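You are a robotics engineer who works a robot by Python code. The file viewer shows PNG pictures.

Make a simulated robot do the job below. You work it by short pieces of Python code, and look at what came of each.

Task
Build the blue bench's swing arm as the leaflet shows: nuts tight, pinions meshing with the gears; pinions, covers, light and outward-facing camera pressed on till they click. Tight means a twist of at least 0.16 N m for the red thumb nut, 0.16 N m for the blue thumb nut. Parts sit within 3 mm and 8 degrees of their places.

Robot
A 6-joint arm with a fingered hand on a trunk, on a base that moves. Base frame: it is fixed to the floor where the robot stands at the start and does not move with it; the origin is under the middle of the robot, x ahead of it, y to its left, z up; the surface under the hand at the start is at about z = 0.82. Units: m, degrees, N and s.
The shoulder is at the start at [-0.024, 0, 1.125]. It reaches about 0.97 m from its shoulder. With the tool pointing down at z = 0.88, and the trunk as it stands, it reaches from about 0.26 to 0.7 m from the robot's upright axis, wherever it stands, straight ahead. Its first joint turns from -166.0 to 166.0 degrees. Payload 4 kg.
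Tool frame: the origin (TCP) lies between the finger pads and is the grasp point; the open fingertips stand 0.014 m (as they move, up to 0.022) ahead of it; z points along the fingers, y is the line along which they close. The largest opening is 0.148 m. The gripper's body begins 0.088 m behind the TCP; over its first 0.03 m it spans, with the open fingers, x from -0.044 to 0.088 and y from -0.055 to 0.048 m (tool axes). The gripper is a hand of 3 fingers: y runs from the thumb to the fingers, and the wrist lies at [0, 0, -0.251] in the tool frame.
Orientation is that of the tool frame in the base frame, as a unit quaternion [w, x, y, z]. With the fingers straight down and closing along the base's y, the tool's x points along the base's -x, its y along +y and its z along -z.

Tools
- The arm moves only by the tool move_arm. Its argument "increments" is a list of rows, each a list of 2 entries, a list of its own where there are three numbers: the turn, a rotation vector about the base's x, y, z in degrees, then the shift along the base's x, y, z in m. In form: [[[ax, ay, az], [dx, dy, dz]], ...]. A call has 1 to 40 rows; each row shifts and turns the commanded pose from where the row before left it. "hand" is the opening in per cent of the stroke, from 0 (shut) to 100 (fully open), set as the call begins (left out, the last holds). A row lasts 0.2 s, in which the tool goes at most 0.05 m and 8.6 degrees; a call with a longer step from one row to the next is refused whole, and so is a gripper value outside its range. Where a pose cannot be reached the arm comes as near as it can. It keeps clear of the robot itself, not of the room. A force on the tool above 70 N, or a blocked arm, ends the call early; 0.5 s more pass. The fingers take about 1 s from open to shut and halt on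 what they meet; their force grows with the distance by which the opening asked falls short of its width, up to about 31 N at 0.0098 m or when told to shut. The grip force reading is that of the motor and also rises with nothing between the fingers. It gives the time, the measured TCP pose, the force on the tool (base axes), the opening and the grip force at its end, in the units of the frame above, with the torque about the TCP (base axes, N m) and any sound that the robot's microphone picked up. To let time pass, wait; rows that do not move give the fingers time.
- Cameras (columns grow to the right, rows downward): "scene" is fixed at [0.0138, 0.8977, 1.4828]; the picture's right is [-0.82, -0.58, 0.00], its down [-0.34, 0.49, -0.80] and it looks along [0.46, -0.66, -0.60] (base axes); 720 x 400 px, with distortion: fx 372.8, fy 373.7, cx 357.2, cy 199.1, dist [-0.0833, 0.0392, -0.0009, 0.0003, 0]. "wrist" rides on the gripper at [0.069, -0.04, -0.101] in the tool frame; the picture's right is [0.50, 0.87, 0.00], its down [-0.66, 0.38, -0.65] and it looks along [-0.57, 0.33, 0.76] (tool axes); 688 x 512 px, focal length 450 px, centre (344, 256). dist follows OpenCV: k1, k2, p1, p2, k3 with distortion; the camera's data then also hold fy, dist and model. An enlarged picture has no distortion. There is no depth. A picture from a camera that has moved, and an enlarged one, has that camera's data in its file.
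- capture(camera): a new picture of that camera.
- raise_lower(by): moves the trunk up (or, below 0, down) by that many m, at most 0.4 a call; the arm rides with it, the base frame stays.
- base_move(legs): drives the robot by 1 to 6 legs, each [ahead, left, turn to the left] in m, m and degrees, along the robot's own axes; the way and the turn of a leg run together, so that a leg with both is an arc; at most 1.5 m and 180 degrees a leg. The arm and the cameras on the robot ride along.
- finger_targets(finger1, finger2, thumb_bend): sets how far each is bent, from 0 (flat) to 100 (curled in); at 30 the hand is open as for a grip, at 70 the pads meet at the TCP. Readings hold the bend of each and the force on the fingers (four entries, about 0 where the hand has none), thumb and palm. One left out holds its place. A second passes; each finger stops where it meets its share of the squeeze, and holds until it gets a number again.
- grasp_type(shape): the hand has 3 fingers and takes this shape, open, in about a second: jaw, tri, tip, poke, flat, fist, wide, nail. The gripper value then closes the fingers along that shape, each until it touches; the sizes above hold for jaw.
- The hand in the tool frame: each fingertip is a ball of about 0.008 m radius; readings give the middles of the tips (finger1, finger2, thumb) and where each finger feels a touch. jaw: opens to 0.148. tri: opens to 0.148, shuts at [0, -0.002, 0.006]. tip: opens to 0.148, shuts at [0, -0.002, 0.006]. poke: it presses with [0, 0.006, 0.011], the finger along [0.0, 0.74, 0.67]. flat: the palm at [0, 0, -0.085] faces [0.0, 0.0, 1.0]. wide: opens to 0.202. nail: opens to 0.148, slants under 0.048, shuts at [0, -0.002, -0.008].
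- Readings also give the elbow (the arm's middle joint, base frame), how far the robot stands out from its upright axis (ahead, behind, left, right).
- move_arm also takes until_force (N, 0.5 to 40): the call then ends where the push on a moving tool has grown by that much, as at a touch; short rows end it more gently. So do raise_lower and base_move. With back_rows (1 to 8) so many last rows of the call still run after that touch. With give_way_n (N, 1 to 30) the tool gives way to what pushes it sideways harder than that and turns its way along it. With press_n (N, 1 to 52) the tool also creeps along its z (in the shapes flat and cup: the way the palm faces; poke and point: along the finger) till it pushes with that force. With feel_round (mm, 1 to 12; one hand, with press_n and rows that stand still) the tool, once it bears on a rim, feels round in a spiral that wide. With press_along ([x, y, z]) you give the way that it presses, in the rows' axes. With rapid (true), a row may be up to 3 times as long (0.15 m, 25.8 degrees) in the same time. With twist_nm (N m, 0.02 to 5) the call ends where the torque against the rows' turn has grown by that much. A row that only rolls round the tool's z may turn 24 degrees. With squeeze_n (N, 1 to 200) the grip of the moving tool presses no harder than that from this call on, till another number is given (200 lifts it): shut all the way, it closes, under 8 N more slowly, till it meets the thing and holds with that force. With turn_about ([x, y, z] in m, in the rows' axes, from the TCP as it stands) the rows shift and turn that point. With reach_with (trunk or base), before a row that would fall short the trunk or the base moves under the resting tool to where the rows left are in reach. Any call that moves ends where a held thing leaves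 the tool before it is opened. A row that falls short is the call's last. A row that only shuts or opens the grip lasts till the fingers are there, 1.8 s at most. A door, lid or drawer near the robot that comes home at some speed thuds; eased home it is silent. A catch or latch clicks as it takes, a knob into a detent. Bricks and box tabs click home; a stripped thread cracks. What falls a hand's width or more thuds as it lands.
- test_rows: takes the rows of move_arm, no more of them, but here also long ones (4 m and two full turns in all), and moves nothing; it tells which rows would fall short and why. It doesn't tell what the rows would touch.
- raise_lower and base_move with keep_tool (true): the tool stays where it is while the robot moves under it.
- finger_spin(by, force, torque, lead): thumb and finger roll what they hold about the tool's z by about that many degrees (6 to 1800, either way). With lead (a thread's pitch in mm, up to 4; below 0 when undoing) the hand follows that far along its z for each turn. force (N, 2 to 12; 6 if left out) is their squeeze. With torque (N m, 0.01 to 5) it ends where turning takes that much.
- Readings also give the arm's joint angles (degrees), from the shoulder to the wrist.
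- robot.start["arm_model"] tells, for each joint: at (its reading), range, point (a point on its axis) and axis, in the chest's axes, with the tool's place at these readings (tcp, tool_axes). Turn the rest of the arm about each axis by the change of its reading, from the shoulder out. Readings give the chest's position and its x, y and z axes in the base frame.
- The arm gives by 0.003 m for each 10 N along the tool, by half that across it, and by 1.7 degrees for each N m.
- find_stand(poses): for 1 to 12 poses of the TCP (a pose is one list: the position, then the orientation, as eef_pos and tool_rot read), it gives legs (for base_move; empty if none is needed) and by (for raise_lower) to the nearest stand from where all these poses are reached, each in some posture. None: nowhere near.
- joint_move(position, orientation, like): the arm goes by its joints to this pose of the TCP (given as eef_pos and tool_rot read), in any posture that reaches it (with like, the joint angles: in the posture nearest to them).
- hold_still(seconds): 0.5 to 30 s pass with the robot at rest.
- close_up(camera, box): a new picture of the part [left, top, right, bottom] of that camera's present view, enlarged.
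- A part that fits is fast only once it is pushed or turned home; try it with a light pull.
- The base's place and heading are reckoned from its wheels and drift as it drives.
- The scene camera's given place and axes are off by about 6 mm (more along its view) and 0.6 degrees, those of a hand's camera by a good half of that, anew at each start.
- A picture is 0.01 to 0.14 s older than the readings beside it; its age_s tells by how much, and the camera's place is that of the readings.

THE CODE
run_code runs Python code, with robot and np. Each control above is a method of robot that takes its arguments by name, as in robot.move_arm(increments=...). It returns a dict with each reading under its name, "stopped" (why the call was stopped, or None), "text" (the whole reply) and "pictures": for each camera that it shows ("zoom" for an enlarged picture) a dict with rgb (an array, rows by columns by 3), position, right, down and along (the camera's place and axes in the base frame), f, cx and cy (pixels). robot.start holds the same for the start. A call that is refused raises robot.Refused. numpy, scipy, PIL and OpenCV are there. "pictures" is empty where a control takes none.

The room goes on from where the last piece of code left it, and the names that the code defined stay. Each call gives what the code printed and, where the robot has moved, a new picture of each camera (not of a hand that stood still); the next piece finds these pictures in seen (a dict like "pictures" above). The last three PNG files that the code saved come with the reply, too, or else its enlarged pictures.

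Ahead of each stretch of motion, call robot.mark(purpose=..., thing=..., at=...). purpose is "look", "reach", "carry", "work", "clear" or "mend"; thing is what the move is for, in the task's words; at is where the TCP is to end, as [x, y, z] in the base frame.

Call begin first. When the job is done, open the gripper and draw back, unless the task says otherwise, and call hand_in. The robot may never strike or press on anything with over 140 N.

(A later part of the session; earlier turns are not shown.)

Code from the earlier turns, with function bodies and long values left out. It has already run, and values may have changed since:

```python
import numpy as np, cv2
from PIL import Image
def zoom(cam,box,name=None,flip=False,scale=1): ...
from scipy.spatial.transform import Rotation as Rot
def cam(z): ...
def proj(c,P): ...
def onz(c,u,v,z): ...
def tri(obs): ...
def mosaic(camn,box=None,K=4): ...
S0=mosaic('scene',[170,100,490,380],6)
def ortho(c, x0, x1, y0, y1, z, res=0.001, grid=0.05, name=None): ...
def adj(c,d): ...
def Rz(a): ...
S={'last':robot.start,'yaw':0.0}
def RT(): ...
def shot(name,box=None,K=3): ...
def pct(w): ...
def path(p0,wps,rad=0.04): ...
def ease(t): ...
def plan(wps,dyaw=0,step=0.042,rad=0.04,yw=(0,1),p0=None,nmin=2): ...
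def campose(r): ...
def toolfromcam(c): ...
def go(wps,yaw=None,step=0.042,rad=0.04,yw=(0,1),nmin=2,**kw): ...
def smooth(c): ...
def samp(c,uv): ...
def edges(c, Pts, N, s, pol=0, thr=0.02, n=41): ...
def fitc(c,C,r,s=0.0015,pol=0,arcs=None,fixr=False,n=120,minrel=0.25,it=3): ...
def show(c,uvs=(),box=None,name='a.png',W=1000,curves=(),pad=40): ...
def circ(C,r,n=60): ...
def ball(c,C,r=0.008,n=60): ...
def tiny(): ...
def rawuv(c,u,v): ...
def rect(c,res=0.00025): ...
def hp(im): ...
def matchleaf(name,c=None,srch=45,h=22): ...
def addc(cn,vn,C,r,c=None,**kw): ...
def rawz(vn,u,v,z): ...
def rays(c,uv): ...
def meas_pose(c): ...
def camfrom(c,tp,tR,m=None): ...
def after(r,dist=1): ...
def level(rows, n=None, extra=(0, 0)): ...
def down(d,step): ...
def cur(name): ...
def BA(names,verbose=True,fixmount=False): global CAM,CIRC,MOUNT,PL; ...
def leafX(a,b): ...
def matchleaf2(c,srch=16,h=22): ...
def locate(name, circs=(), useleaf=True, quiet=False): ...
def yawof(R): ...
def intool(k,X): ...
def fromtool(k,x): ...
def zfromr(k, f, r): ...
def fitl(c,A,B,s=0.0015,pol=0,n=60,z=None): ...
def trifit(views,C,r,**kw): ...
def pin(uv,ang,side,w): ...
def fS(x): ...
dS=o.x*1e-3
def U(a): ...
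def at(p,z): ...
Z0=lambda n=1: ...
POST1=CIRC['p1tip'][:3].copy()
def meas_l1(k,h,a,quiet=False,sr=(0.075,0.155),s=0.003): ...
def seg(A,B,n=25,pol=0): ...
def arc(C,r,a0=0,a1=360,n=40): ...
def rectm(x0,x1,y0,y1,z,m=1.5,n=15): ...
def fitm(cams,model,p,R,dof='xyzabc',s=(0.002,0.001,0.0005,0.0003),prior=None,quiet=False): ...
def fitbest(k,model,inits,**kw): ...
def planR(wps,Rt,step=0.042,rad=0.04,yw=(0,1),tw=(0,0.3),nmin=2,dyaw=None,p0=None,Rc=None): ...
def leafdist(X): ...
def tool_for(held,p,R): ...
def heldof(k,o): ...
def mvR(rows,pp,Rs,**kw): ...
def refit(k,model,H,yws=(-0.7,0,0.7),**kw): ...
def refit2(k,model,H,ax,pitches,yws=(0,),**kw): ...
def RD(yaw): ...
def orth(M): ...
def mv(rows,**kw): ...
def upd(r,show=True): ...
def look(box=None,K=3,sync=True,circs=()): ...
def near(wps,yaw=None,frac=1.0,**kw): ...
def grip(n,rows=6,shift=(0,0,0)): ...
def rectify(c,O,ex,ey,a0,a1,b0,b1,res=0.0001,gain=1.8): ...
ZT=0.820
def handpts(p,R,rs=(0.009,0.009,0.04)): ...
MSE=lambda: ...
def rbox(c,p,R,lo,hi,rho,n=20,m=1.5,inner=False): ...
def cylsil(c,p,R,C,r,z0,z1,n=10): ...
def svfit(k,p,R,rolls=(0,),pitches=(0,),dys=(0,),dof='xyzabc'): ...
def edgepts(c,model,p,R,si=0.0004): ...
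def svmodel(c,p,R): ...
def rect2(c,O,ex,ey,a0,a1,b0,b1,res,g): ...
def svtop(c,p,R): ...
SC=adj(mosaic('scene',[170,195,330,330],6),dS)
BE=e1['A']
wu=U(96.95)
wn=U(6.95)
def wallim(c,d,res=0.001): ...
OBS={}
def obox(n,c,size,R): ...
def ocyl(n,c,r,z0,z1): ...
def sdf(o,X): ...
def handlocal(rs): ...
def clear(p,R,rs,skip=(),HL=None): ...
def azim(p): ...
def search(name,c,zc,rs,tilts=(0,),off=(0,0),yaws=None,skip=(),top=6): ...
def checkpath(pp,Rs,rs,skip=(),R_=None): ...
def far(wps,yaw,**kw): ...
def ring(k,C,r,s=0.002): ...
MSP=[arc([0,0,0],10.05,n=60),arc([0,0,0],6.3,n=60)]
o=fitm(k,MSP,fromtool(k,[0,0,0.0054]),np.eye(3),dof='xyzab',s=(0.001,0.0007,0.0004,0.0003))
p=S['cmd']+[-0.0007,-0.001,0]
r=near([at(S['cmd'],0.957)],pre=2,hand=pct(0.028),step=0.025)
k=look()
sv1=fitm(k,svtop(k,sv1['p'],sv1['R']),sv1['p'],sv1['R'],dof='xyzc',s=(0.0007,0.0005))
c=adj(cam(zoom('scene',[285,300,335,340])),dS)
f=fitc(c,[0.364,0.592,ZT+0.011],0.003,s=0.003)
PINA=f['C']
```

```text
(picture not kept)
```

```python
sv1=dict(p=np.array([0.47151,0.19759,0.90876]),R=Rz(97.24))
S1=adj(S0,dS)
a=ortho(S1,0.26,0.44,0.35,0.66,ZT+0.012,0.0003,grid=0.02)
Image.fromarray(a).save('a.png')
```

```text
at 126 s; pictures: a.png
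```

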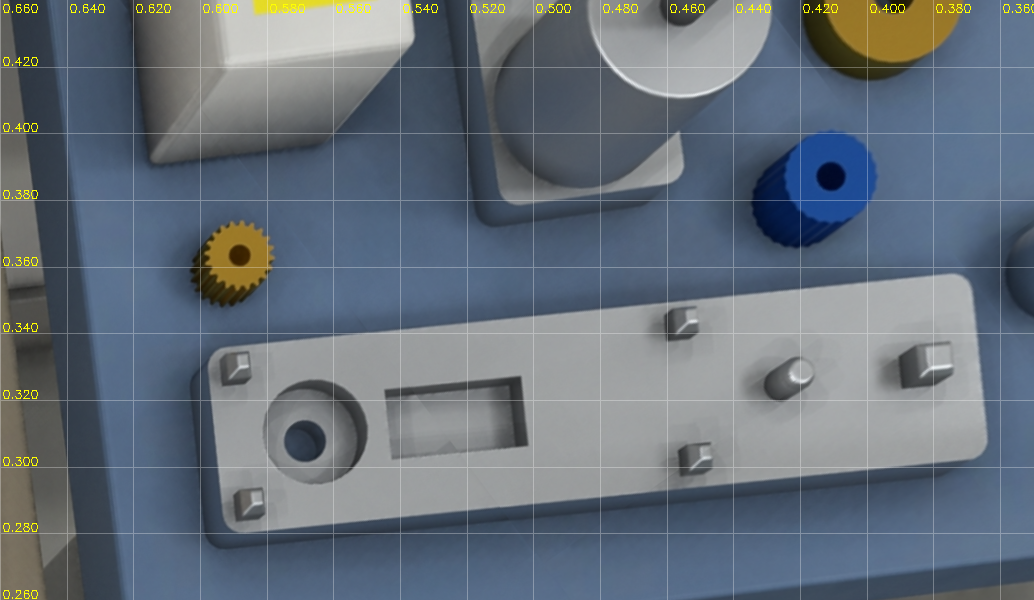

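```python
ML2=[seg([-20,28,0],[190,28,0],60),seg([-20,-28,0],[190,-28,0],60),arc([0,0,0],15.66,n=60),seg([-30.1,-12,0],[-30.1,12,0],10),seg([200,-18,0],[200,18,0],10)]+rectm(22,63,-10.5,10.5,0)
L2=fitm(S1,ML2,[0.3105,0.5655,ZT+0.012],Rz(-84.3),dof='xyc',s=(0.002,0.001,0.0007));print(L2['res'])
def link2obs(o):
    for n in [x for x in OBS if x.startswith('l2')]: OBS.pop(n)
    obox('link2',o['p']+o['R']@[0.088,0,-0.006],[0.224,0.056,0.012],o['R']);obox('l2end',o['p']+o['R']@[-0.027,0,-0.006],[0.006,0.046,0.012],o['R'])
    for i,(s,t) in enumerate([(-0.0225,0.0205),(-0.0225,-0.0205),(0.112,0.0205),(0.112,-0.0205)]): obox('l2peg%d'%i,o['p']+o['R']@[s,t,0.003],[0.007,0.007,0.008],o['R'])
link2obs(L2)
def covmodel(c,p,R,L,W=27.2,Hh=50.5,rho=2): return rbox(c,p,R,[-L,-W,-Hh],[L,W,0],rho,n=25,m=2)
cs=[S1,CAM['w2'],CAM['w13']]
p=np.array([0.474,0.593,ZT+0.0505]);R=Rz(6.8)
ims=[show(c,[],curves=[proj(c,p+m[0]@R.T) for m in covmodel(c,p,R,73)],W=600,name=None) for c in cs[:2]]
Image.fromarray(np.hstack([cv2.resize(i,(int(i.shape[1]*450/i.shape[0]),450)) for i in ims])).save('a.png')
def search2(name,c,zc,r,tilts=(0,),offs=(0,0.0015),skip=(),top=4,yaws=None):
    HL=handlocal([r]*3);a=azim(c)
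    for tl in tilts:
        res=[]
        for yw in (np.arange(np.ceil((a-250)/5)*5,a+75,5) if yaws is None else yaws):
            for td in (range(0,360,30) if tl else [0]):
                R=Rot.from_rotvec(np.radians(tl)*U(td+90)).as_matrix()@RD(yw)
                for of in offs:
                    for od in (range(0,360,60) if of else [0]):
                        p=at(c,zc)+of*U(od)-R@[0,0,0.006];res.append((clear(p,R,None,(name,)+tuple(skip),HL),int(yw),td,of,od))
        rr=sorted(res,key=lambda x:-x[0][0]);print(name,'tilt',tl,rr[:top])
search2('pinA',PINA,ZT+0.0095,0.022,(0,4,8),yaws=range(-130,30,5))
search2('pinB',[0.6825,0.5515],ZT+0.0095,0.022,(0,4),yaws=range(-130,60,5))
```

```text
fit p [0.3105 0.5656 0.832 ] yaw -84.21 zaxis deg [0. 0.] inl 247 / 260 rms 0.055 sd [0.02 0.03 0.27]
{0: (60, 0.05), 1: (60, -0.03), 2: (58, -0.02), 3: (10, -0.0), 4: (0, -0.37), 5: (15, -0.05), 6: (15, -0.03), 7: (15, 0.02), 8: (14, -0.1)}
pinA tilt 0 [((-0.0033, 'link2', 'f2'), -100, 0, 0.0015, 0), ((-0.0035, 'cover2', 'f0'), -105, 0, 0.0015, 60), ((-0.0038, 'l2peg0', 'f2'), -105, 0, 0.0015, 120), ((-0.0038, 'link2', 'f2'), -100, 0, 0.0015, 60)]
pinA tilt 4 [((-0.0023, 'cover2', 'f0'), -100, 0, 0.0015, 0), ((-0.0023, 'link2', 'f2'), -100, 30, 0.0015, 0), ((-0.0024, 'link2', 'f2'), -95, 0, 0.0015, 0), ((-0.0025, 'link2', 'f2'), -100, 0, 0.0015, 60)]
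pinA tilt 8 [((-0.0014, 'link2', 'f2'), -95, 0, 0.0015, 0), ((-0.0015, 'link2', 'f2'), -95, 30, 0.0015, 0), ((-0.0015, 'link2', 'f2'), -95, 330, 0.0015, 0), ((-0.0016, 'link2', 'f2'), -100, 0, 0.0015, 60)]
pinB tilt 0 [((0.0004, 'wall', 'body'), -85, 0, 0.0015, 180), ((0.0004, 'wall', 'body'), 35, 0, 0.0015, 180), ((-0.0, 'cambox', 'f1'), -90, 0, 0.0015, 180), ((-0.0002, 'wall', 'body'), -85, 0, 0.0015, 240)]
pinB tilt 4 [((0.0045, 'red', 'f0'), -85, 180, 0.0015, 0), ((0.0043, 'wall', 'body'), -85, 210, 0.0015, 0), ((0.0041, 'cambox', 'f2'), 35, 180, 0.0015, 0), ((0.0041, 'cambox', 'f2'), 35, 210, 0.0015, 0)]
at 126 s; pictures: a.png
```

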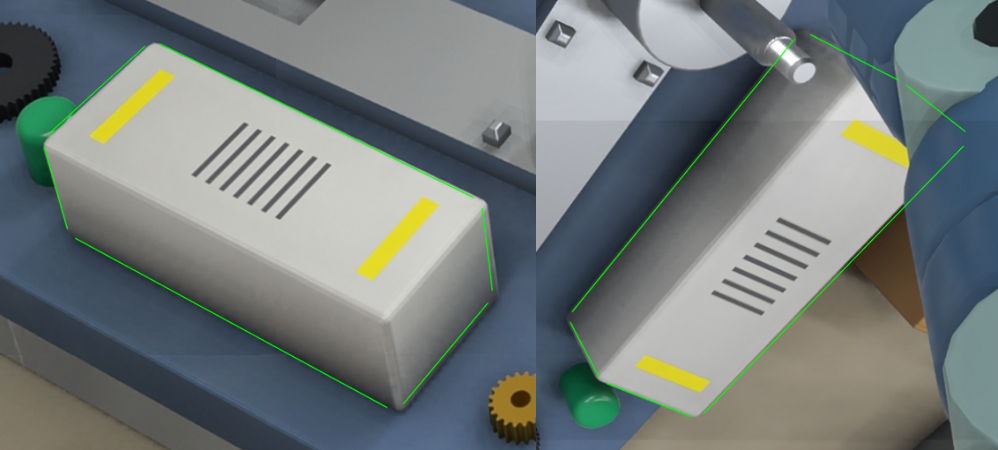

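```python
SR=adj(cam(zoom('scene',[430,0,720,170],'a.png',False,1.6)),dS)
im=np.array(Image.open('a.png'))
for d,col in[(0,(255,0,0)),(0.05,(0,0,255))]:
    for z in (0.0,0.82,1.3):
        for t in np.arange(-0.5,-4,-0.25):
            u=proj(SR,at(BE+d*wn+t*wu,z))*1.6;cv2.circle(im,(int(u[0]),int(u[1])),2,col,-1)
Image.fromarray(im).save('a.png')
def wallim(c,d,a0,a1,z0,z1,res=0.0005):
    a=np.arange(a1,a0,-res);b=np.arange(z1,z0,-res);B,A=np.meshgrid(b,a,indexing='ij')
    X=BE+d*wn+A[...,None]*wu;X[...,2]=B;uv=proj(c,X).astype(np.float32)-0.5
    g=cv2.GaussianBlur(np.asarray(c['rgb'],np.float32).mean(2),(0,0),1.5)
    return cv2.remap(g,uv[...,0],uv[...,1],cv2.INTER_LINEAR)
SW=adj(mosaic('scene',[120,130,280,290],3),dS)
ims=[]
for c in (SW,CAM['w2'],CAM['w0'],CAM['w35']):
    g=np.log(wallim(c,0.02,-0.02,0.26,0.78,0.96)+5);g=cv2.GaussianBlur(g,(0,0),1.5)-cv2.GaussianBlur(g,(0,0),9);ims.append(np.clip(128+g*12000,0,255).astype(np.uint8))
Image.fromarray(np.vstack([np.hstack(ims[:2]),np.hstack(ims[2:])])).save('b.png')
```

```text
at 126 s; pictures: a.png, b.png
```

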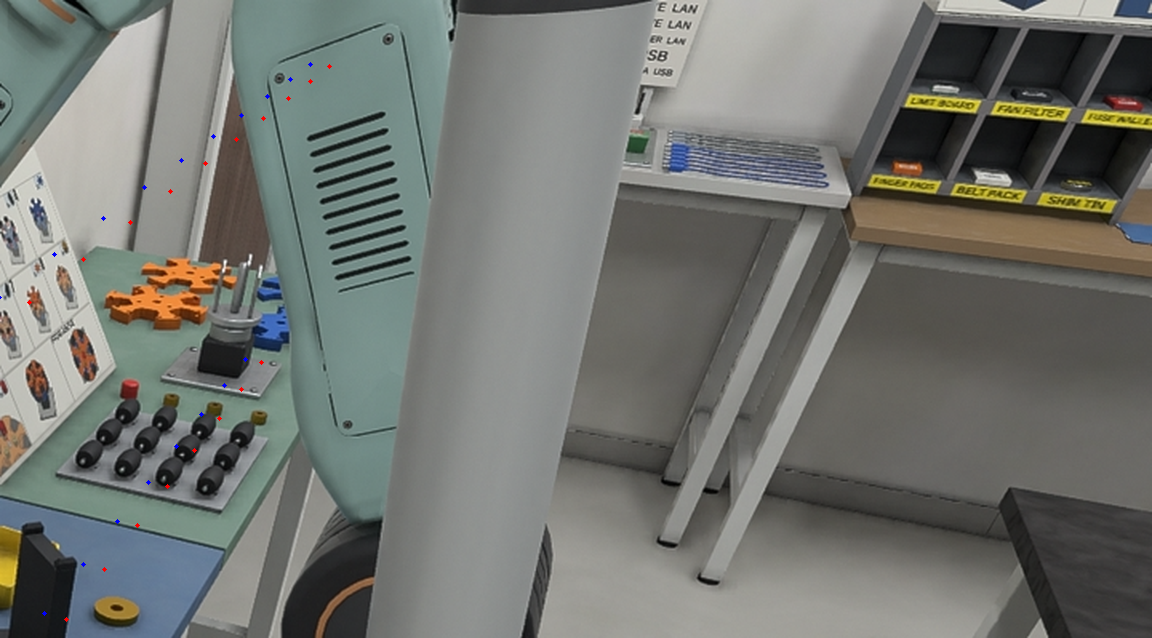

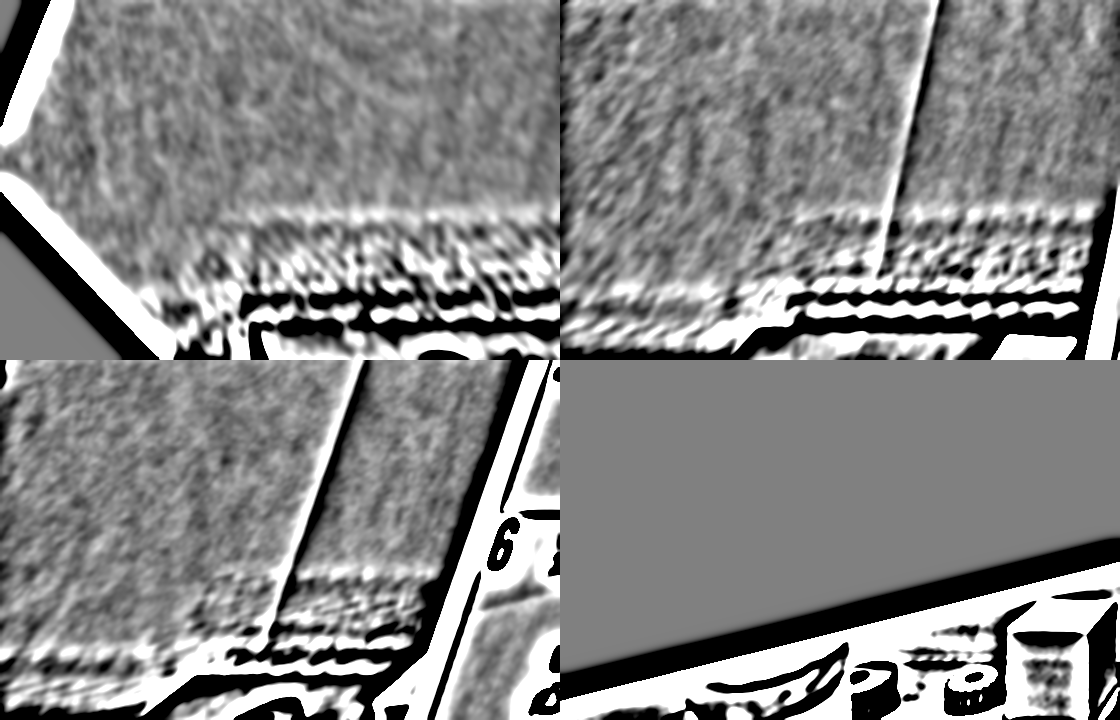

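```python
obox('wall',at(BE+0.119*wn,1.0),[0.2,3,2],Rz(6.95))
X,rr,fs=trifit(['w13',SC,'w2'],[0.6825,0.5515,ZT+0.011],0.0032,s=0.002);PINB=X
X,rr,fs=trifit(['w0',SC,'w2'],[0.673,0.593,ZT+0.014],0.0043,s=0.002);RED=X
X,rr,fs=trifit(['w0',SC,'w2'],[0.6235,0.5965,ZT+0.008],0.0063,s=0.002);GEARA=X
X,rr,fs=trifit(['w13',SC,'w35'],[0.6445,0.461,ZT+0.012],0.0063,s=0.002);SPB=X
ocyl('pinB',PINB,0.011,ZT,PINB[2]);ocyl('red',RED,0.0137,ZT,RED[2]);ocyl('gearA',GEARA,0.022,ZT,GEARA[2]);ocyl('spB',SPB,0.01,ZT,SPB[2])
zc=ZT+0.042
Image.fromarray(np.hstack([ortho(c,0.64,0.71,0.47,0.54,zc,0.0002,grid=0.01) for c in (SC,CAM['w2'],CAM['w13'],CAM['w35'])])).save('a.png')
```

```text
X [0.68135 0.55217 0.83215] miss [1.91 2.09 2.09] r [3.08 3.07 4.06] n [120, 120, 56]
X [0.67417 0.59353 0.83269] miss [0.28 0.43 0.16] r [4.23 4.18 4.17] n [120, 120, 120]
X [0.62403 0.59583 0.82687] miss [0.3  0.44 0.15] r [6.17 6.26 6.23] n [113, 89, 89]
X [0.64748 0.46007 0.83011] miss [0.22 0.48 0.32] r [6.28 6.24 6.34] n [120, 120, 120]
at 126 s; pictures: a.png
```

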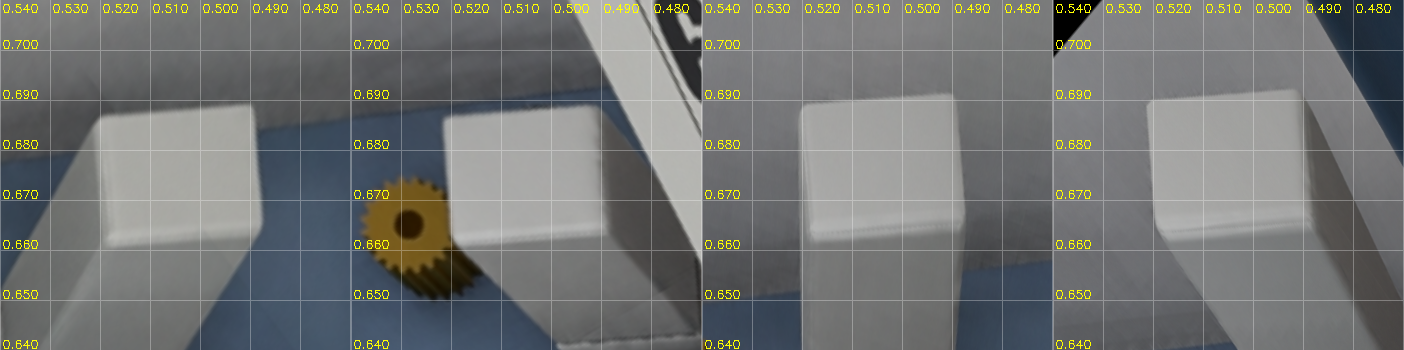

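```python
obox('cambox',[0.673,0.505,ZT+0.022],[0.027,0.032,0.044],Rz(4.5))
X,rr,fs=trifit(['w13',SC,'w2','w35'],[0.6845,0.5525,ZT+0.010],0.0031,s=0.0015);PINB=X
ocyl('pinB',PINB,0.011,ZT,PINB[2])
search2('pinB',PINB,ZT+0.0092,0.0225,(0,2),yaws=range(-130,60,5),top=5)
search2('red',RED,ZT+0.011,0.0255,(0,),yaws=range(-130,60,5),top=5,skip=('pinB','gearA'))
search2('gearA',GEARA,ZT+0.009,0.034,(0,),yaws=range(-130,60,5),top=5,skip=('pinB',))
```

```text
X [0.68502 0.55194 0.83039] miss [1.22 0.51 2.   2.77] r [3.11 3.08 3.01 3.47] n [120, 120, 120, 39]
pinB tilt 0 [((0.0055, 'cambox', 'f1'), -90, 0, 0.0015, 120), ((0.0051, 'wall', 'body'), -90, 0, 0, 0), ((0.0051, 'wall', 'body'), 30, 0, 0, 0), ((0.0051, 'cambox', 'f2'), 30, 0, 0.0015, 120), ((0.0049, 'red', 'f0'), -85, 0, 0, 0)]
pinB tilt 2 [((0.0067, 'cambox', 'f1'), -90, 150, 0.0015, 60), ((0.0067, 'cambox', 'f1'), -90, 180, 0.0015, 0), ((0.0067, 'cambox', 'f1'), -90, 180, 0.0015, 60), ((0.0067, 'cambox', 'f1'), -90, 210, 0.0015, 0), ((0.0066, 'cambox', 'f1'), -90, 210, 0.0015, 60)]
red tilt 0 [((0.0126, 'wall', 'body'), -85, 0, 0.0015, 180), ((0.0126, 'wall', 'body'), 35, 0, 0.0015, 180), ((0.0125, 'wall', 'body'), -80, 0, 0.0015, 180), ((0.0125, 'wall', 'body'), 40, 0, 0.0015, 180), ((0.0123, 'wall', 'body'), -90, 0, 0.0015, 180)]
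gearA tilt 0 [((0.0091, 'cover2', 'f0'), 50, 0, 0.0015, 240), ((0.009, 'red', 'f1'), -70, 0, 0.0015, 240), ((0.0085, 'cover2', 'f2'), -70, 0, 0.0015, 180), ((0.0085, 'cover2', 'f0'), 50, 0, 0.0015, 180), ((0.0082, 'light', 'f2'), -75, 0, 0.0015, 300)]
at 126 s; pictures: none, as the robot has not moved
```

```python
PINB=np.array([0.6843,0.5522,0.8302])
robot.mark(purpose='reach',thing='pinion for the first servo',at=list(at(PINB,0.8355)))
r=far([[0.50,0.49,0.975],at(PINB-[0.012,0,0],0.925),at(PINB-[0.002,0,0],0.866)],-90,rad=0.08,hand=pct(0.029),rs=0.023,skip=('pinB','post1'),need=0.005,yw=(0,0.7))
k=look()
C,X=ring(k,PINB,0.0031,0.0025);print(r['fingertips'])
ortho(k,0.65,0.72,0.52,0.62,PINB[2],0.00012,name='a.png',grid=0.01);
```

```text
path clearance ((0.0031, 'cambox', 'f1'), 16) of 16 rows; end (0.0033, 'cambox', 'f1')
Traceback (most recent call last):
  File "code89", line 4, in <module>
    r=far([[0.50,0.49,0.975],at(PINB-[0.012,0,0],0.925),at(PINB-[0.002,0,0],0.866)],-90,rad=0.08,hand=pct(0.029),rs=0.023,skip=('pinB','post1'),need=0.005,yw=(0,0.7))
  File "code77", line 17, in far
    if c_<need and not test: raise Exception('path too close')
                             ^^^^^^^^^^^^^^^^^^^^^^^^^^^^^^^^^
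Exception: path too close
at 126 s; pictures: none, as the robot has not moved
```

```python
r=far([[0.50,0.49,0.975],at(PINB+[-0.008,0.006,0],0.925),at(PINB+[0,0.003,0],0.866)],-88,rad=0.08,hand=pct(0.029),rs=0.023,skip=('pinB','post1'),need=0.005,yw=(0,0.7))
k=look()
C,X=ring(k,PINB,0.0031,0.0025);print(r['fingertips'])
ortho(k,0.65,0.72,0.52,0.62,PINB[2],0.00012,name='a.png',grid=0.01);
```

```text
path clearance ((0.0055, 'wall', 'body'), 16) of 16 rows; end (0.0055, 'wall', 'body')
t 129.8 F [-0.1, 0.3, -0.7] M [0.01, -0.02, 0.01] op 0.0298 g 0.2 ff [0.0, 0.0, 0.1, 0.0] q [-31, 60, 51, -4, 62, 31] []
  aim [0.6843 0.5552 0.866 ] -87.94 | meas [0.6851 0.5528 0.864 ] d mm [ 0.8 -2.4 -2. ] yaw -88.08 tilt [-0.01  0.2 ]
locate w40 leaf 0 shift [0. 0. 0.] [0. 0. 0.] rms 0.00 TCP [0.68506 0.55281 0.86405] tilt [-0.01  0.2 ] yaw -88.08
  actual-command mm [ 0.8 -2.4 -2. ]
  ring at [0.68277 0.55327 0.8302 ] r 5.06 n 30 | by size [0.66851 0.57794 0.88027] | in tool [ 0.42 -2.27 33.85] [ 25.72 -15.7  -16.12]
[[0.0203, 0.011, 0.0066], [-0.0193, 0.0113, 0.0061], [0.0005, -0.0223, 0.0055]]
at 130 s; pictures: scene, wrist, t.png, a.png
```

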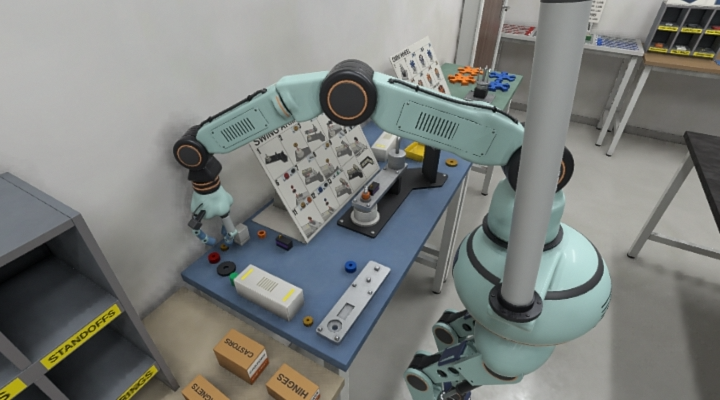

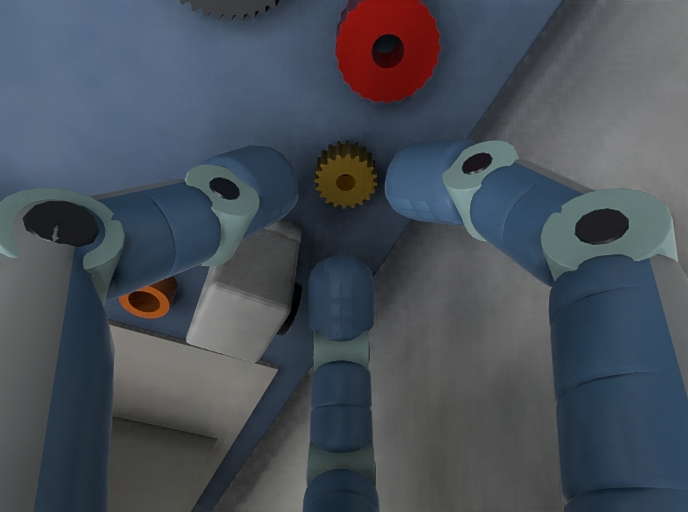

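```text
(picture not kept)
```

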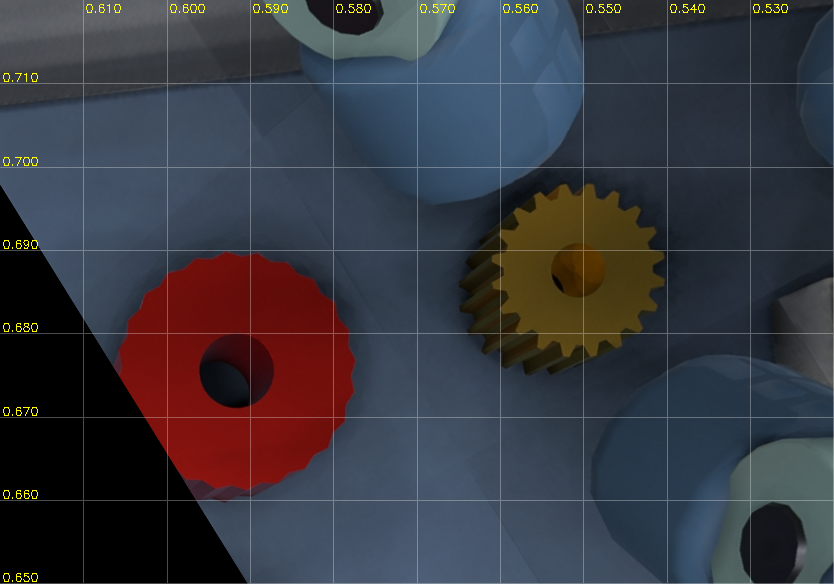

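```python
f40=fitc(k,[0.6876,0.5507,0.8302],0.0032,s=0.0006)
fs=[(c,fitc(c,[0.6865,0.552,0.829],0.0031,s=0.002)) for c in (CAM['w13'],SC)]
c=CAM['w2'];fs.append((c,fitc(c,onz(c,*proj(c,[0.665,0.5285,ZT+0.042]),0.829),0.0031,s=0.001)))
for c,f in fs: print(f['C'].round(4),f['r'],f['n'])
X,e=tri([(k,*proj(k,f40['C']))]+[(c,*proj(c,f['C'])) for c,f in fs]);print(X,e)
g=fitc(k,[0.6746,0.5925,0.8335],0.0043,s=0.0015);X2,e=tri([(k,*proj(k,g['C']))]+[(c,*proj(c,fitc(c,RED,0.0042,s=0.001)['C'])) for c in (CAM['w0'],CAM['w2'],SC)]);print(X2,e,g['r'])
cs_=[proj(k,circ(at(onz(k,*proj(k,f40['C']),z1),z0),0.0105*(k['p'][2]-z1)/(k['p'][2]-0.8302))) for z1,z0 in[(0.8285,0.8285),(0.8285,0.8195)]]
show(k,[],curves=cs_,W=600,pad=30);
```

```text
[0.6876 0.551  0.829 ] 0.003126343324486437 120
[0.6865 0.5517 0.829 ] 0.003087381962227642 120
[0.6871 0.5513 0.829 ] 0.0030244559766444802 120
[0.68731926 0.55100776 0.82905862] [0.00095079 0.00011622 0.00081497 0.00031833]
[0.67425819 0.59309071 0.83294919] [0.00108776 0.00030544 0.00027011 0.00079355] 0.004345096617436282
at 130 s; pictures: a.png
```

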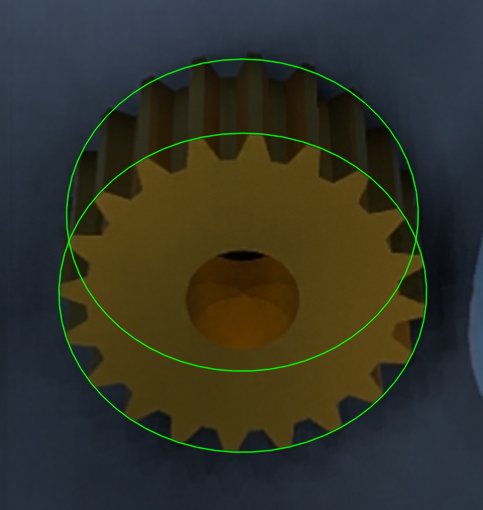

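```python
PINB=onz(k,*proj(k,f40['C']),0.8297);ocyl('pinB',PINB,0.0105,ZT,0.8297)
Rt=Rot.from_rotvec(np.radians(1.2)*U(187+90)).as_matrix()@RD(-88);p=PINB+[-0.001,0.0005,0]
print(clear(at(p,0.8355),Rt,[0.0228]*3,('pinB',)),np.degrees(Rt[:2,2]))
r=near([at(p,0.853),at(p,0.839)],Rt=Rt,step=0.005,rad=0.004,tw=(0,0.6),post=down(0.004,0.001),until_force=2.5)
k=look(box=[115,85,573,426]);print(r.get('touch'))
C,X=ring(k,PINB,0.00312,0.0015)
```

```text
(0.0056, 'wall', 'body') [1.19096831 0.14623252]
t 132.4 F [-0.3, -0.5, -0.2] M [-0.03, 0.02, 0.05] op 0.0298 g 0.0 ff [0.0, 0.0, 0.0, 0.1] q [-31, 62, 51, -5, 59, 32] []
  aim [0.6868 0.5509 0.835 ] -88.0 | meas [0.6879 0.5537 0.8366] d mm [1.1 2.7 1.6] yaw -88.02 tilt [ 1.04 -0.01]
locate w41 leaf 0 shift [0. 0. 0.] [0. 0. 0.] rms 0.00 TCP [0.6879  0.55368 0.83657] tilt [ 1.04 -0.01] yaw -88.02
  actual-command mm [1.7 1.1 0.2]
None
  ring at [0.68724 0.55133 0.8297 ] r 3.20 n 120 | by size [0.68622 0.55303 0.83227] | in tool [-2.32 -0.86  6.86] [-0.59 -1.78  4.27]
at 132 s; pictures: scene, wrist, t.png
```

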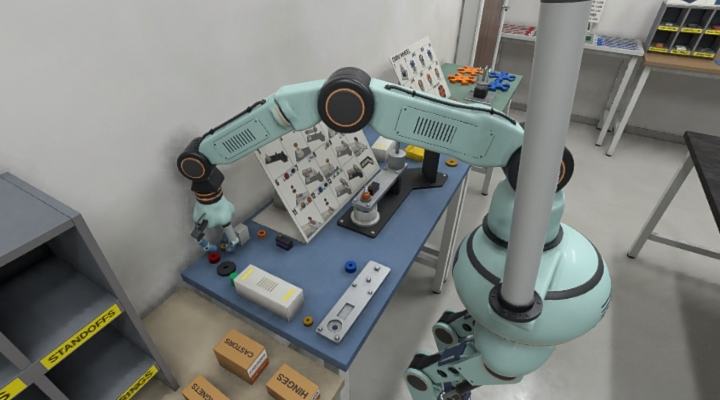

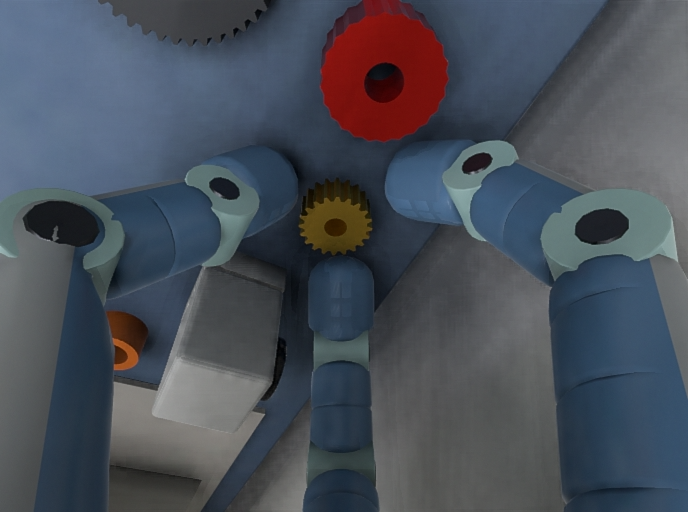

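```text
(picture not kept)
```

```python
r=mv([[[0,0,0],[-0.0003,-0.0012,-0.0007]]]+down(0.003,0.0006),until_force=2.0);print(r.get('touch'))
r=grip(12,5,shift=(0,0,0.0003))
k=look(box=[230,150,460,320],K=4)
C,X=ring(k,fromtool(k,[0,0,0.005]),0.00318,0.0015)
```

```text
t 134.4 F [0.1, 0.7, 1.3] M [0.01, 0.02, -0.03] op 0.0289 g 0.1 ff [0.1, 0.1, 1.5, 0.1] q [-31, 62, 52, -5, 59, 32] ["stopped in row 6: the force on the tool changed by as much as was asked; the commanded pose now lies on the row's line, as far along as the tool got"]
  aim [0.6876 0.5525 0.8329] -88.02 | meas [0.6867 0.5525 0.836 ] d mm [-0.9 -0.   3.2] yaw -88.10 tilt [1.02 0.05]
[None, None, [-0.0006, -0.024, 0.015]]
t 136.3 F [0.0, 1.1, 0.8] M [0.03, 0.0, -0.04] op 0.0141 g 12.3 ff [10.3, 11.7, 10.2, 0.0] q [-31, 62, 52, -5, 59, 32] ['mean force: [0.05, 0.12, 0.05]']
  aim [0.6867 0.5525 0.8363] -88.1 | meas [0.6866 0.5524 0.8351] d mm [-0.1 -0.1 -1.2] yaw -88.06 tilt [ 1.05 -0.  ]
  tips [[0.0128, 0.0061, 0.0046], [-0.0137, 0.008, 0.0054], [0.001, -0.0136, 0.0048]] [[0.0081, 0.0057, 0.0055], [-0.0084, 0.0051, 0.0051], [-0.0013, -0.0084, 0.0052]]
locate w42 leaf 0 shift [0. 0. 0.] [0. 0. 0.] rms 0.00 TCP [0.68662 0.55236 0.83512] tilt [ 1.05 -0.  ] yaw -88.06
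  actual-command mm [-0.1 -0.1 -1.2]
  ring at [0.68775 0.55227 0.83012] r 3.25 n 120 | by size [0.68681 0.55371 0.83234] | in tool [-0.13  1.04  5.02] [1.34 0.19 2.78]
at 136 s; pictures: scene, wrist, t.png
```

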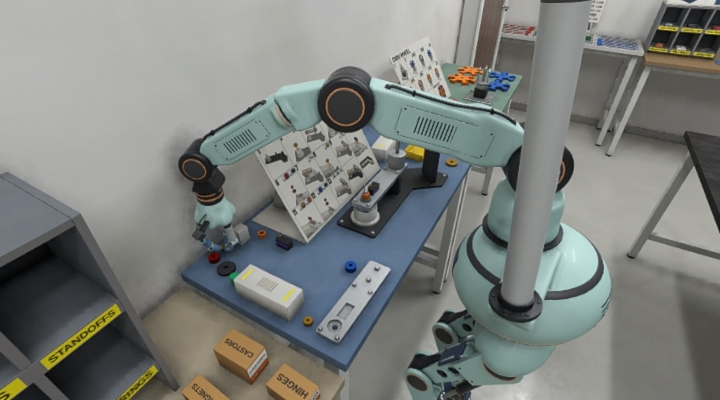

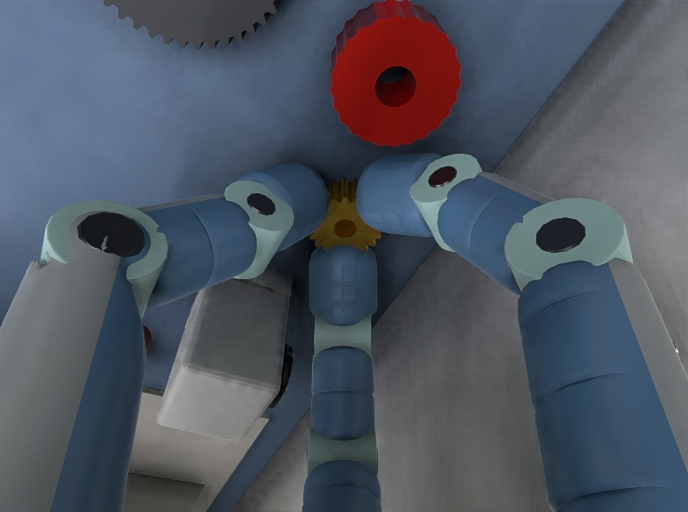

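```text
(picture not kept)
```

```python
sh=sv1['p']+sv1['R']@[0.0106,0,0.0085]
ims=[ortho(CAM[v],sh[0]-0.008,sh[0]+0.008,sh[1]-0.008,sh[1]+0.008,sh[2],0.00005,grid=0.002) for v in ('w33','w34','w38')]
Image.fromarray(np.hstack(ims)).save('a.png');print(sh)
X,rr,fs=trifit(['w34','w38'],sh,0.0019,s=0.0006)
```

```text
[0.47017413 0.20810549 0.91726   ]
X [0.47    0.20844 0.91791] miss [0.03 0.03] r [2.1  2.03] n [87, 83]
at 136 s; pictures: a.png
```

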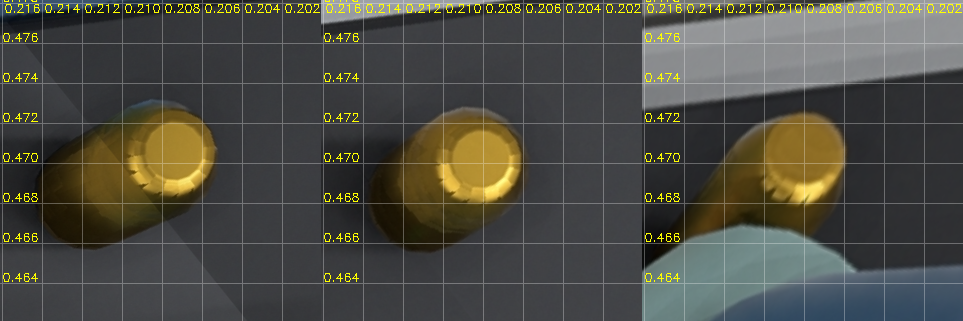

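```python
SH1=np.array([0.4701,0.2083,0.9177]);OBS.pop('pinB')
robot.mark(purpose='carry',thing='pinion onto the first servo shaft',at=list(at(SH1,0.924)))
Rt=Rz(-113-yawof(k['TR']))@k['TR'];hp0=np.array([0,0.0009,0.0048]);pt=at(SH1,0.9177+0.004+0.010)-Rt@hp0;p=S['tc']
r=far([at(p,0.87),at(p+[-0.02,0,0],0.94),[0.50,0.47,0.985],at(pt,0.975),pt],-113,Rt=Rt,rad=0.05,step=0.038,yw=(0.25,0.9),rs=0.015,need=0.004)
k=look(K=4)
C,X=ring(k,fromtool(k,hp0),0.00322,0.001);print(((C-SH1)*1e3).round(2))
show(k,[],curves=[proj(k,circ(C,0.0032))],W=700,pad=350);
```

```text
path clearance ((0.0052, 'wall', 'body'), 1) of 20 rows; end (0.011, 'post1', 'f0')
t 140.6 F [0.2, 0.5, -0.3] M [-0.01, 0.01, -0.03] op 0.0146 g 12.1 ff [10.1, 11.7, 9.4, 0.0] q [-1, 11, 131, -2, 29, 26] []
  aim [0.4692 0.2087 0.9365] -112.97 | meas [0.4673 0.2067 0.935 ] d mm [-1.8 -2.  -1.5] yaw -112.83 tilt [ 0.93 -0.52]
locate w43 leaf 30 shift [-0.1  -0.12  0.07] [-0.05 -0.01 -0.01] rms 0.31 TCP [0.46724 0.20656 0.93507] tilt [ 0.94 -0.57] yaw -112.85
  actual-command mm [-1.9 -2.1 -1.4]
  ring at [0.46844 0.20546 0.93029] r 3.26 n 120 | by size [0.4683  0.20637 0.93146] | in tool [-0.54  1.44  4.81] [0.24 0.98 3.63]
[-1.66 -2.84 12.59]
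at 141 s; pictures: scene, wrist, t.png, a.png
```

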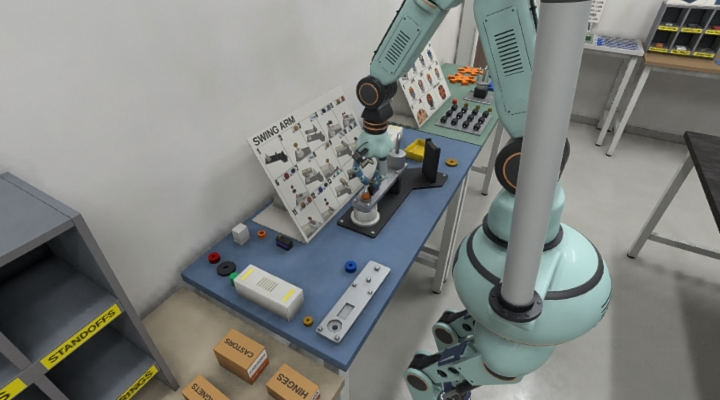

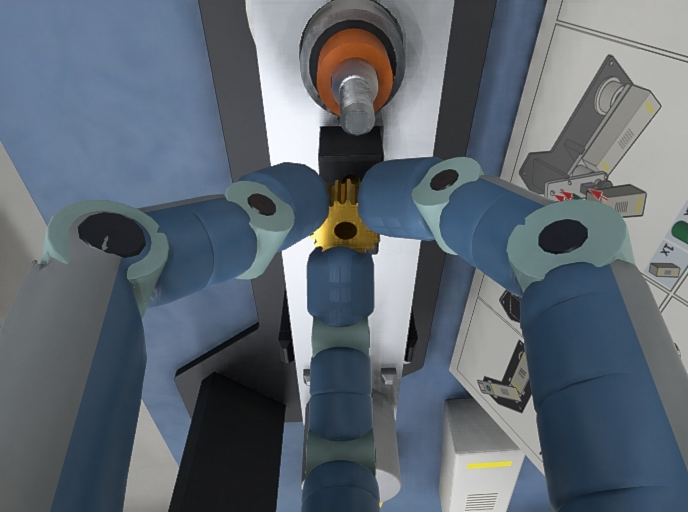

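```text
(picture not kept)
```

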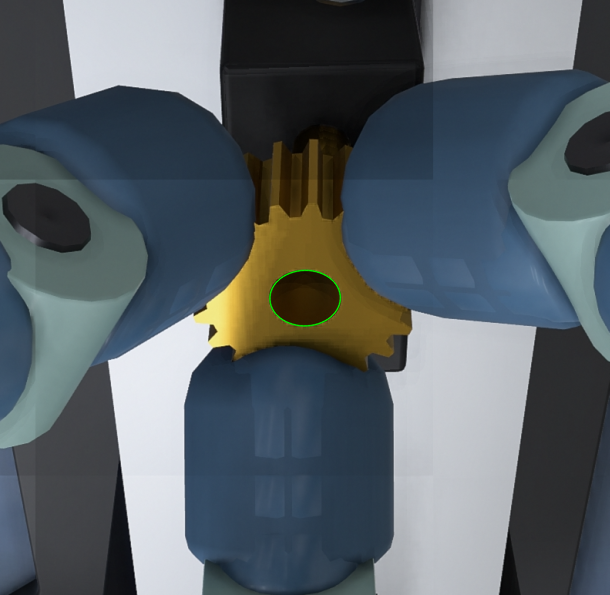

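```python
def polar(c,C,r0,r1,res=0.00003,n=1440):
    th=np.linspace(0,2*np.pi,n,endpoint=False);rr=np.arange(r1,r0,-res);Rr,T=np.meshgrid(rr,th,indexing='ij')
    X=np.array(C)+np.stack([Rr*np.cos(T),Rr*np.sin(T),0*T],-1);uv=proj(c,X).astype(np.float32)-0.5
    return cv2.remap(np.ascontiguousarray(c['rgb']),uv[...,0],uv[...,1],cv2.INTER_LINEAR)
c=CAM['w41'];f=fitc(c,[0.68724,0.55133,0.8297],0.0032,s=0.0005);im=polar(c,f['C'],0.0075,0.012);im=np.clip(im*1.8,0,255).astype(np.uint8)
for rr in (8,9,10,11): q=int((12-rr)/0.03);cv2.line(im,(0,q),(30,q),(255,0,0),1);cv2.line(im,(1100,q),(1130,q),(255,0,0),1)
Image.fromarray(np.vstack([im[:,:720],im[:,720:]]).repeat(2,0)[:, :].repeat(1,1)).resize((1300,600)).save('a.png')
```

```text
at 141 s; pictures: a.png
```

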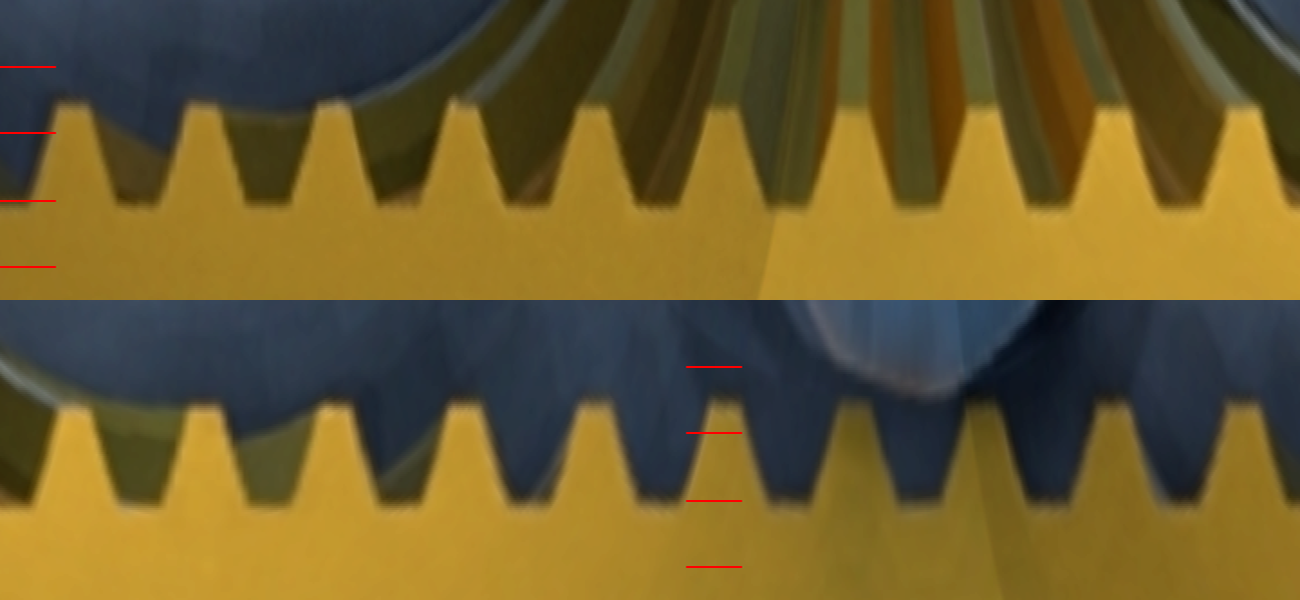

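```python
def gearmodel(N,rt,rr,wt,wr,rh,H=None,view=None,span=25,nn=3):
    m=[arc([0,0,0],rh,n=60)];pt=lambda r,a,z=0:[r*np.cos(np.radians(a)),r*np.sin(np.radians(a)),z];Ps=[];Ts=[]
    def add(A,B,n=nn,f=0.25):
        A=np.array(A,float);B=np.array(B,float);s=seg(A+(B-A)*f,B-(B-A)*f,n);Ps.append(s[0]);Ts.append(s[1])
    for i in range(N):
        a=360/N*i
        add(pt(rr,a-wr/2),pt(rt,a-wt/2));add(pt(rt,a-wt/2),pt(rt,a+wt/2),1,0.499);add(pt(rt,a+wt/2),pt(rr,a+wr/2));add(pt(rr,a+wr/2),pt(rr,a+360/N-wr/2),1,0.499)
    m.append((np.vstack(Ps),np.vstack(Ts)))
    if H:
        Ps=[];Ts=[]
        for i in range(N):
            a=360/N*i
            if abs((a-view+180)%360-180)<span:
                add(pt(rt,a-wt/2,-H),pt(rt,a+wt/2,-H),3,0.3);add(pt(rr,a+wr/2,-H),pt(rr,a+360/N-wr/2,-H),3,0.3)
                for s in(-1,1): add(pt(rt,a+s*wt/2,0),pt(rt,a+s*wt/2,-H),8,0.1)
        m.append((np.vstack(Ps),np.vstack(Ts)))
    return m
def phase(c,C,r,N):
    im=polar(c,C,r-0.0003,r+0.0003,n=1440).astype(float).mean(0);g=im[:,0]-im[:,2] if N<30 else -im.mean(1)
    th=np.linspace(0,2*np.pi,1440,endpoint=False);z=(g*np.exp(1j*N*th)).sum();return np.degrees(np.angle(z))/N
PIN=(20,10.45,8.92,4.0,12.0,3.2)
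def pinfit(c,C,dof='xyzabc',H=10):
    f=fitc(c,C,0.0032,s=0.0008);ph=phase(c,f['C'],0.0097,20);v=np.degrees(np.arctan2(*(c['p']-f['C'])[1::-1]))-ph
    o=fitm(c,gearmodel(*PIN),f['C'],Rz(ph),dof='xyzc',s=(0.0004,0.0003,0.0002),quiet=True)
    o=fitm(c,gearmodel(*PIN),o['p'],o['R'],dof=dof,s=(0.0003,0.0002),quiet=True)
    o=fitm(c,gearmodel(*PIN,H=H,view=v),o['p'],o['R'],dof=dof,s=(0.0003,0.0002,0.00015));print(o['res'],'in tool',(intool(c,o['p'])*1e3).round(2));return o
o=pinfit(CAM['w41'],[0.68724,0.55133,0.8297]);o=pinfit(CAM['w40'],PINB)
o=pinfit(CAM['w42'],fromtool(CAM['w42'],[0,0.001,0.0048]))
o=pinfit(k,C);show(k,[o['uv']],W=700,pad=60);print('bottom-shaft',((o['p']+o['R']@[0,0,-0.01]-SH1)*1e3).round(2))
```

```text
fit p [0.68728 0.55128 0.82965] yaw -7.95 zaxis deg [-0.13  0.34] inl 286 / 286 rms 0.034 sd [0.12 0.2  0.31 5.63 5.83 3.08]
{0: (60, -0.01), 1: (160, -0.01), 2: (66, 0.03)} in tool [-2.38 -0.82  6.91]
fit p [0.6875  0.55085 0.83055] yaw -7.96 zaxis deg [-0.25  0.38] inl 286 / 286 rms 0.034 sd [0.1  0.16 0.32 5.88 6.3  2.86]
{0: (60, -0.02), 1: (160, -0.01), 2: (66, 0.02)} in tool [-2.16  2.38 33.49]
fit p [0.68741 0.55279 0.83095] yaw -3.74 zaxis deg [-0.41 -0.28] inl 225 / 286 rms 0.051 sd [0.12 0.19 0.29 7.24 7.17 3.82]
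{0: (60, -0.03), 1: (100, -0.01), 2: (65, 0.0)} in tool [0.4  0.73 4.18]
fit p [0.46829 0.20635 0.93144] yaw 3.57 zaxis deg [-1.54 -0.51] inl 223 / 286 rms 0.048 sd [0.04 0.21 0.29 6.57 7.08 3.76]
{0: (60, -0.02), 1: (101, -0.01), 2: (62, 0.01)} in tool [0.23 0.98 3.65]
bottom-shaft [-1.54 -1.86  3.74]
at 141 s; pictures: a.png
```

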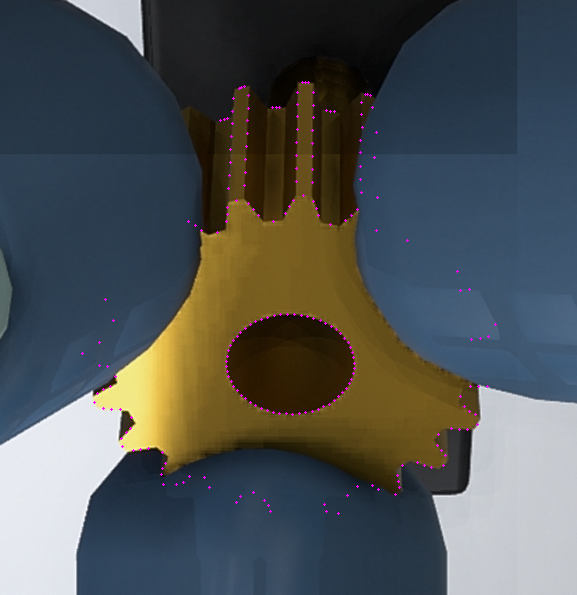

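```python
PIN=(20,10.5,8.96,4.0,12.0,3.215)
o=pinfit(k,C);H=heldof(k,o)
pt,Rt=tool_for(H,SH1+[0,0,0.0112],Rz(o['yaw']));print(pt-S['cmd'])
r=near([pt],Rt=Rt,step=0.0015,tw=(0,1),post=Z0(1))
k=look(K=4)
o=pinfit(k,fromtool(k,H['p']));print('bottom-shaft',((o['p']+o['R']@[0,0,-0.01]-SH1)*1e3).round(2))
f=fitc(k,POST1,0.003,s=0.0008);print('post tip seen',((f['C']-POST1)*1e3).round(2),f['r'])
```

```text
fit p [0.46833 0.20609 0.93109] yaw 3.56 zaxis deg [-1.51 -0.59] inl 219 / 286 rms 0.046 sd [0.04 0.21 0.28 6.53 6.92 3.67]
{0: (60, -0.02), 1: (97, -0.01), 2: (62, 0.01)} in tool [-0.    1.11  4.  ]
[ 0.00187488  0.00225485 -0.0021654 ]
t 141.8 F [-0.6, 0.6, -0.5] M [-0.02, 0.0, -0.05] op 0.0146 g 11.9 ff [10.0, 12.1, 9.2, 0.1] q [-2, 13, 130, -3, 30, 27] []
  aim [0.4691 0.2088 0.9329] -112.85 | meas [0.4705 0.209  0.9328] d mm [ 1.4  0.2 -0.1] yaw -112.86 tilt [-0.29 -1.08]
locate w44 leaf 30 shift [-0.11  0.14 -0.16] [-0.01 -0.02  0.04] rms 0.27 TCP [0.47041 0.20916 0.93261] tilt [-0.27 -1.09] yaw -112.82
  actual-command mm [-0.1 -1.1 -1.3]
fit p [0.47205 0.20879 0.92852] yaw 3.19 zaxis deg [2.26 0.45] inl 232 / 286 rms 0.049 sd [0.04 0.21 0.28 6.6  6.88 3.89]
{0: (60, -0.02), 1: (107, -0.0), 2: (65, 0.0)} in tool [0.38 1.64 4.09]
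bottom-shaft [1.55 0.41 0.83]
post tip seen [0.15 0.03 0.  ] 0.002958429610804235
at 142 s; pictures: scene, wrist, t.png
```

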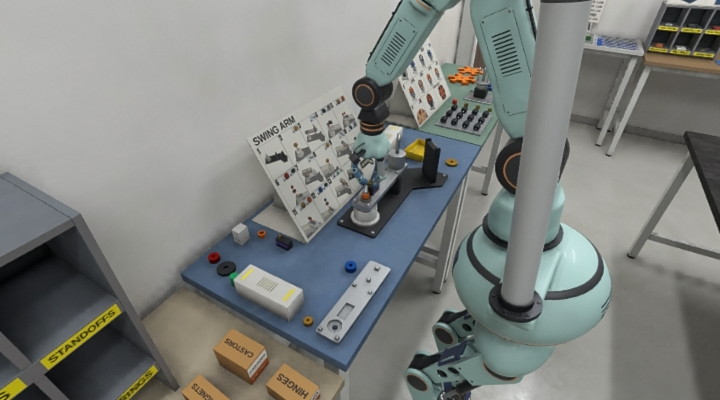

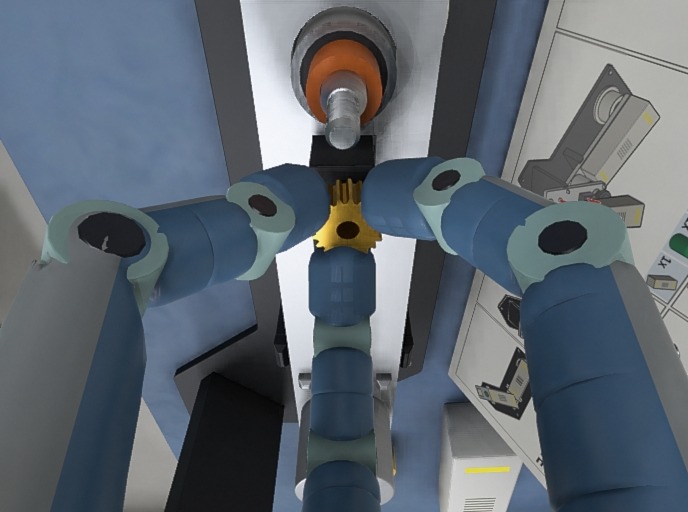

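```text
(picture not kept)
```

```python
show(k,[o['uv']],W=700,pad=160);print(r['fingertips'],r.get('touch'))
zoom('scene',[350,165,400,210],'b.png',False,1.3);
```

```text
[[0.0116, 0.008, 0.005], [-0.0135, 0.0085, 0.0046], [-0.0002, -0.012, 0.0055]] [[0.0068, 0.0058, 0.0055], [-0.0073, 0.004, 0.005], [-0.001, -0.007, 0.0057]]
at 142 s; pictures: a.png, b.png
```

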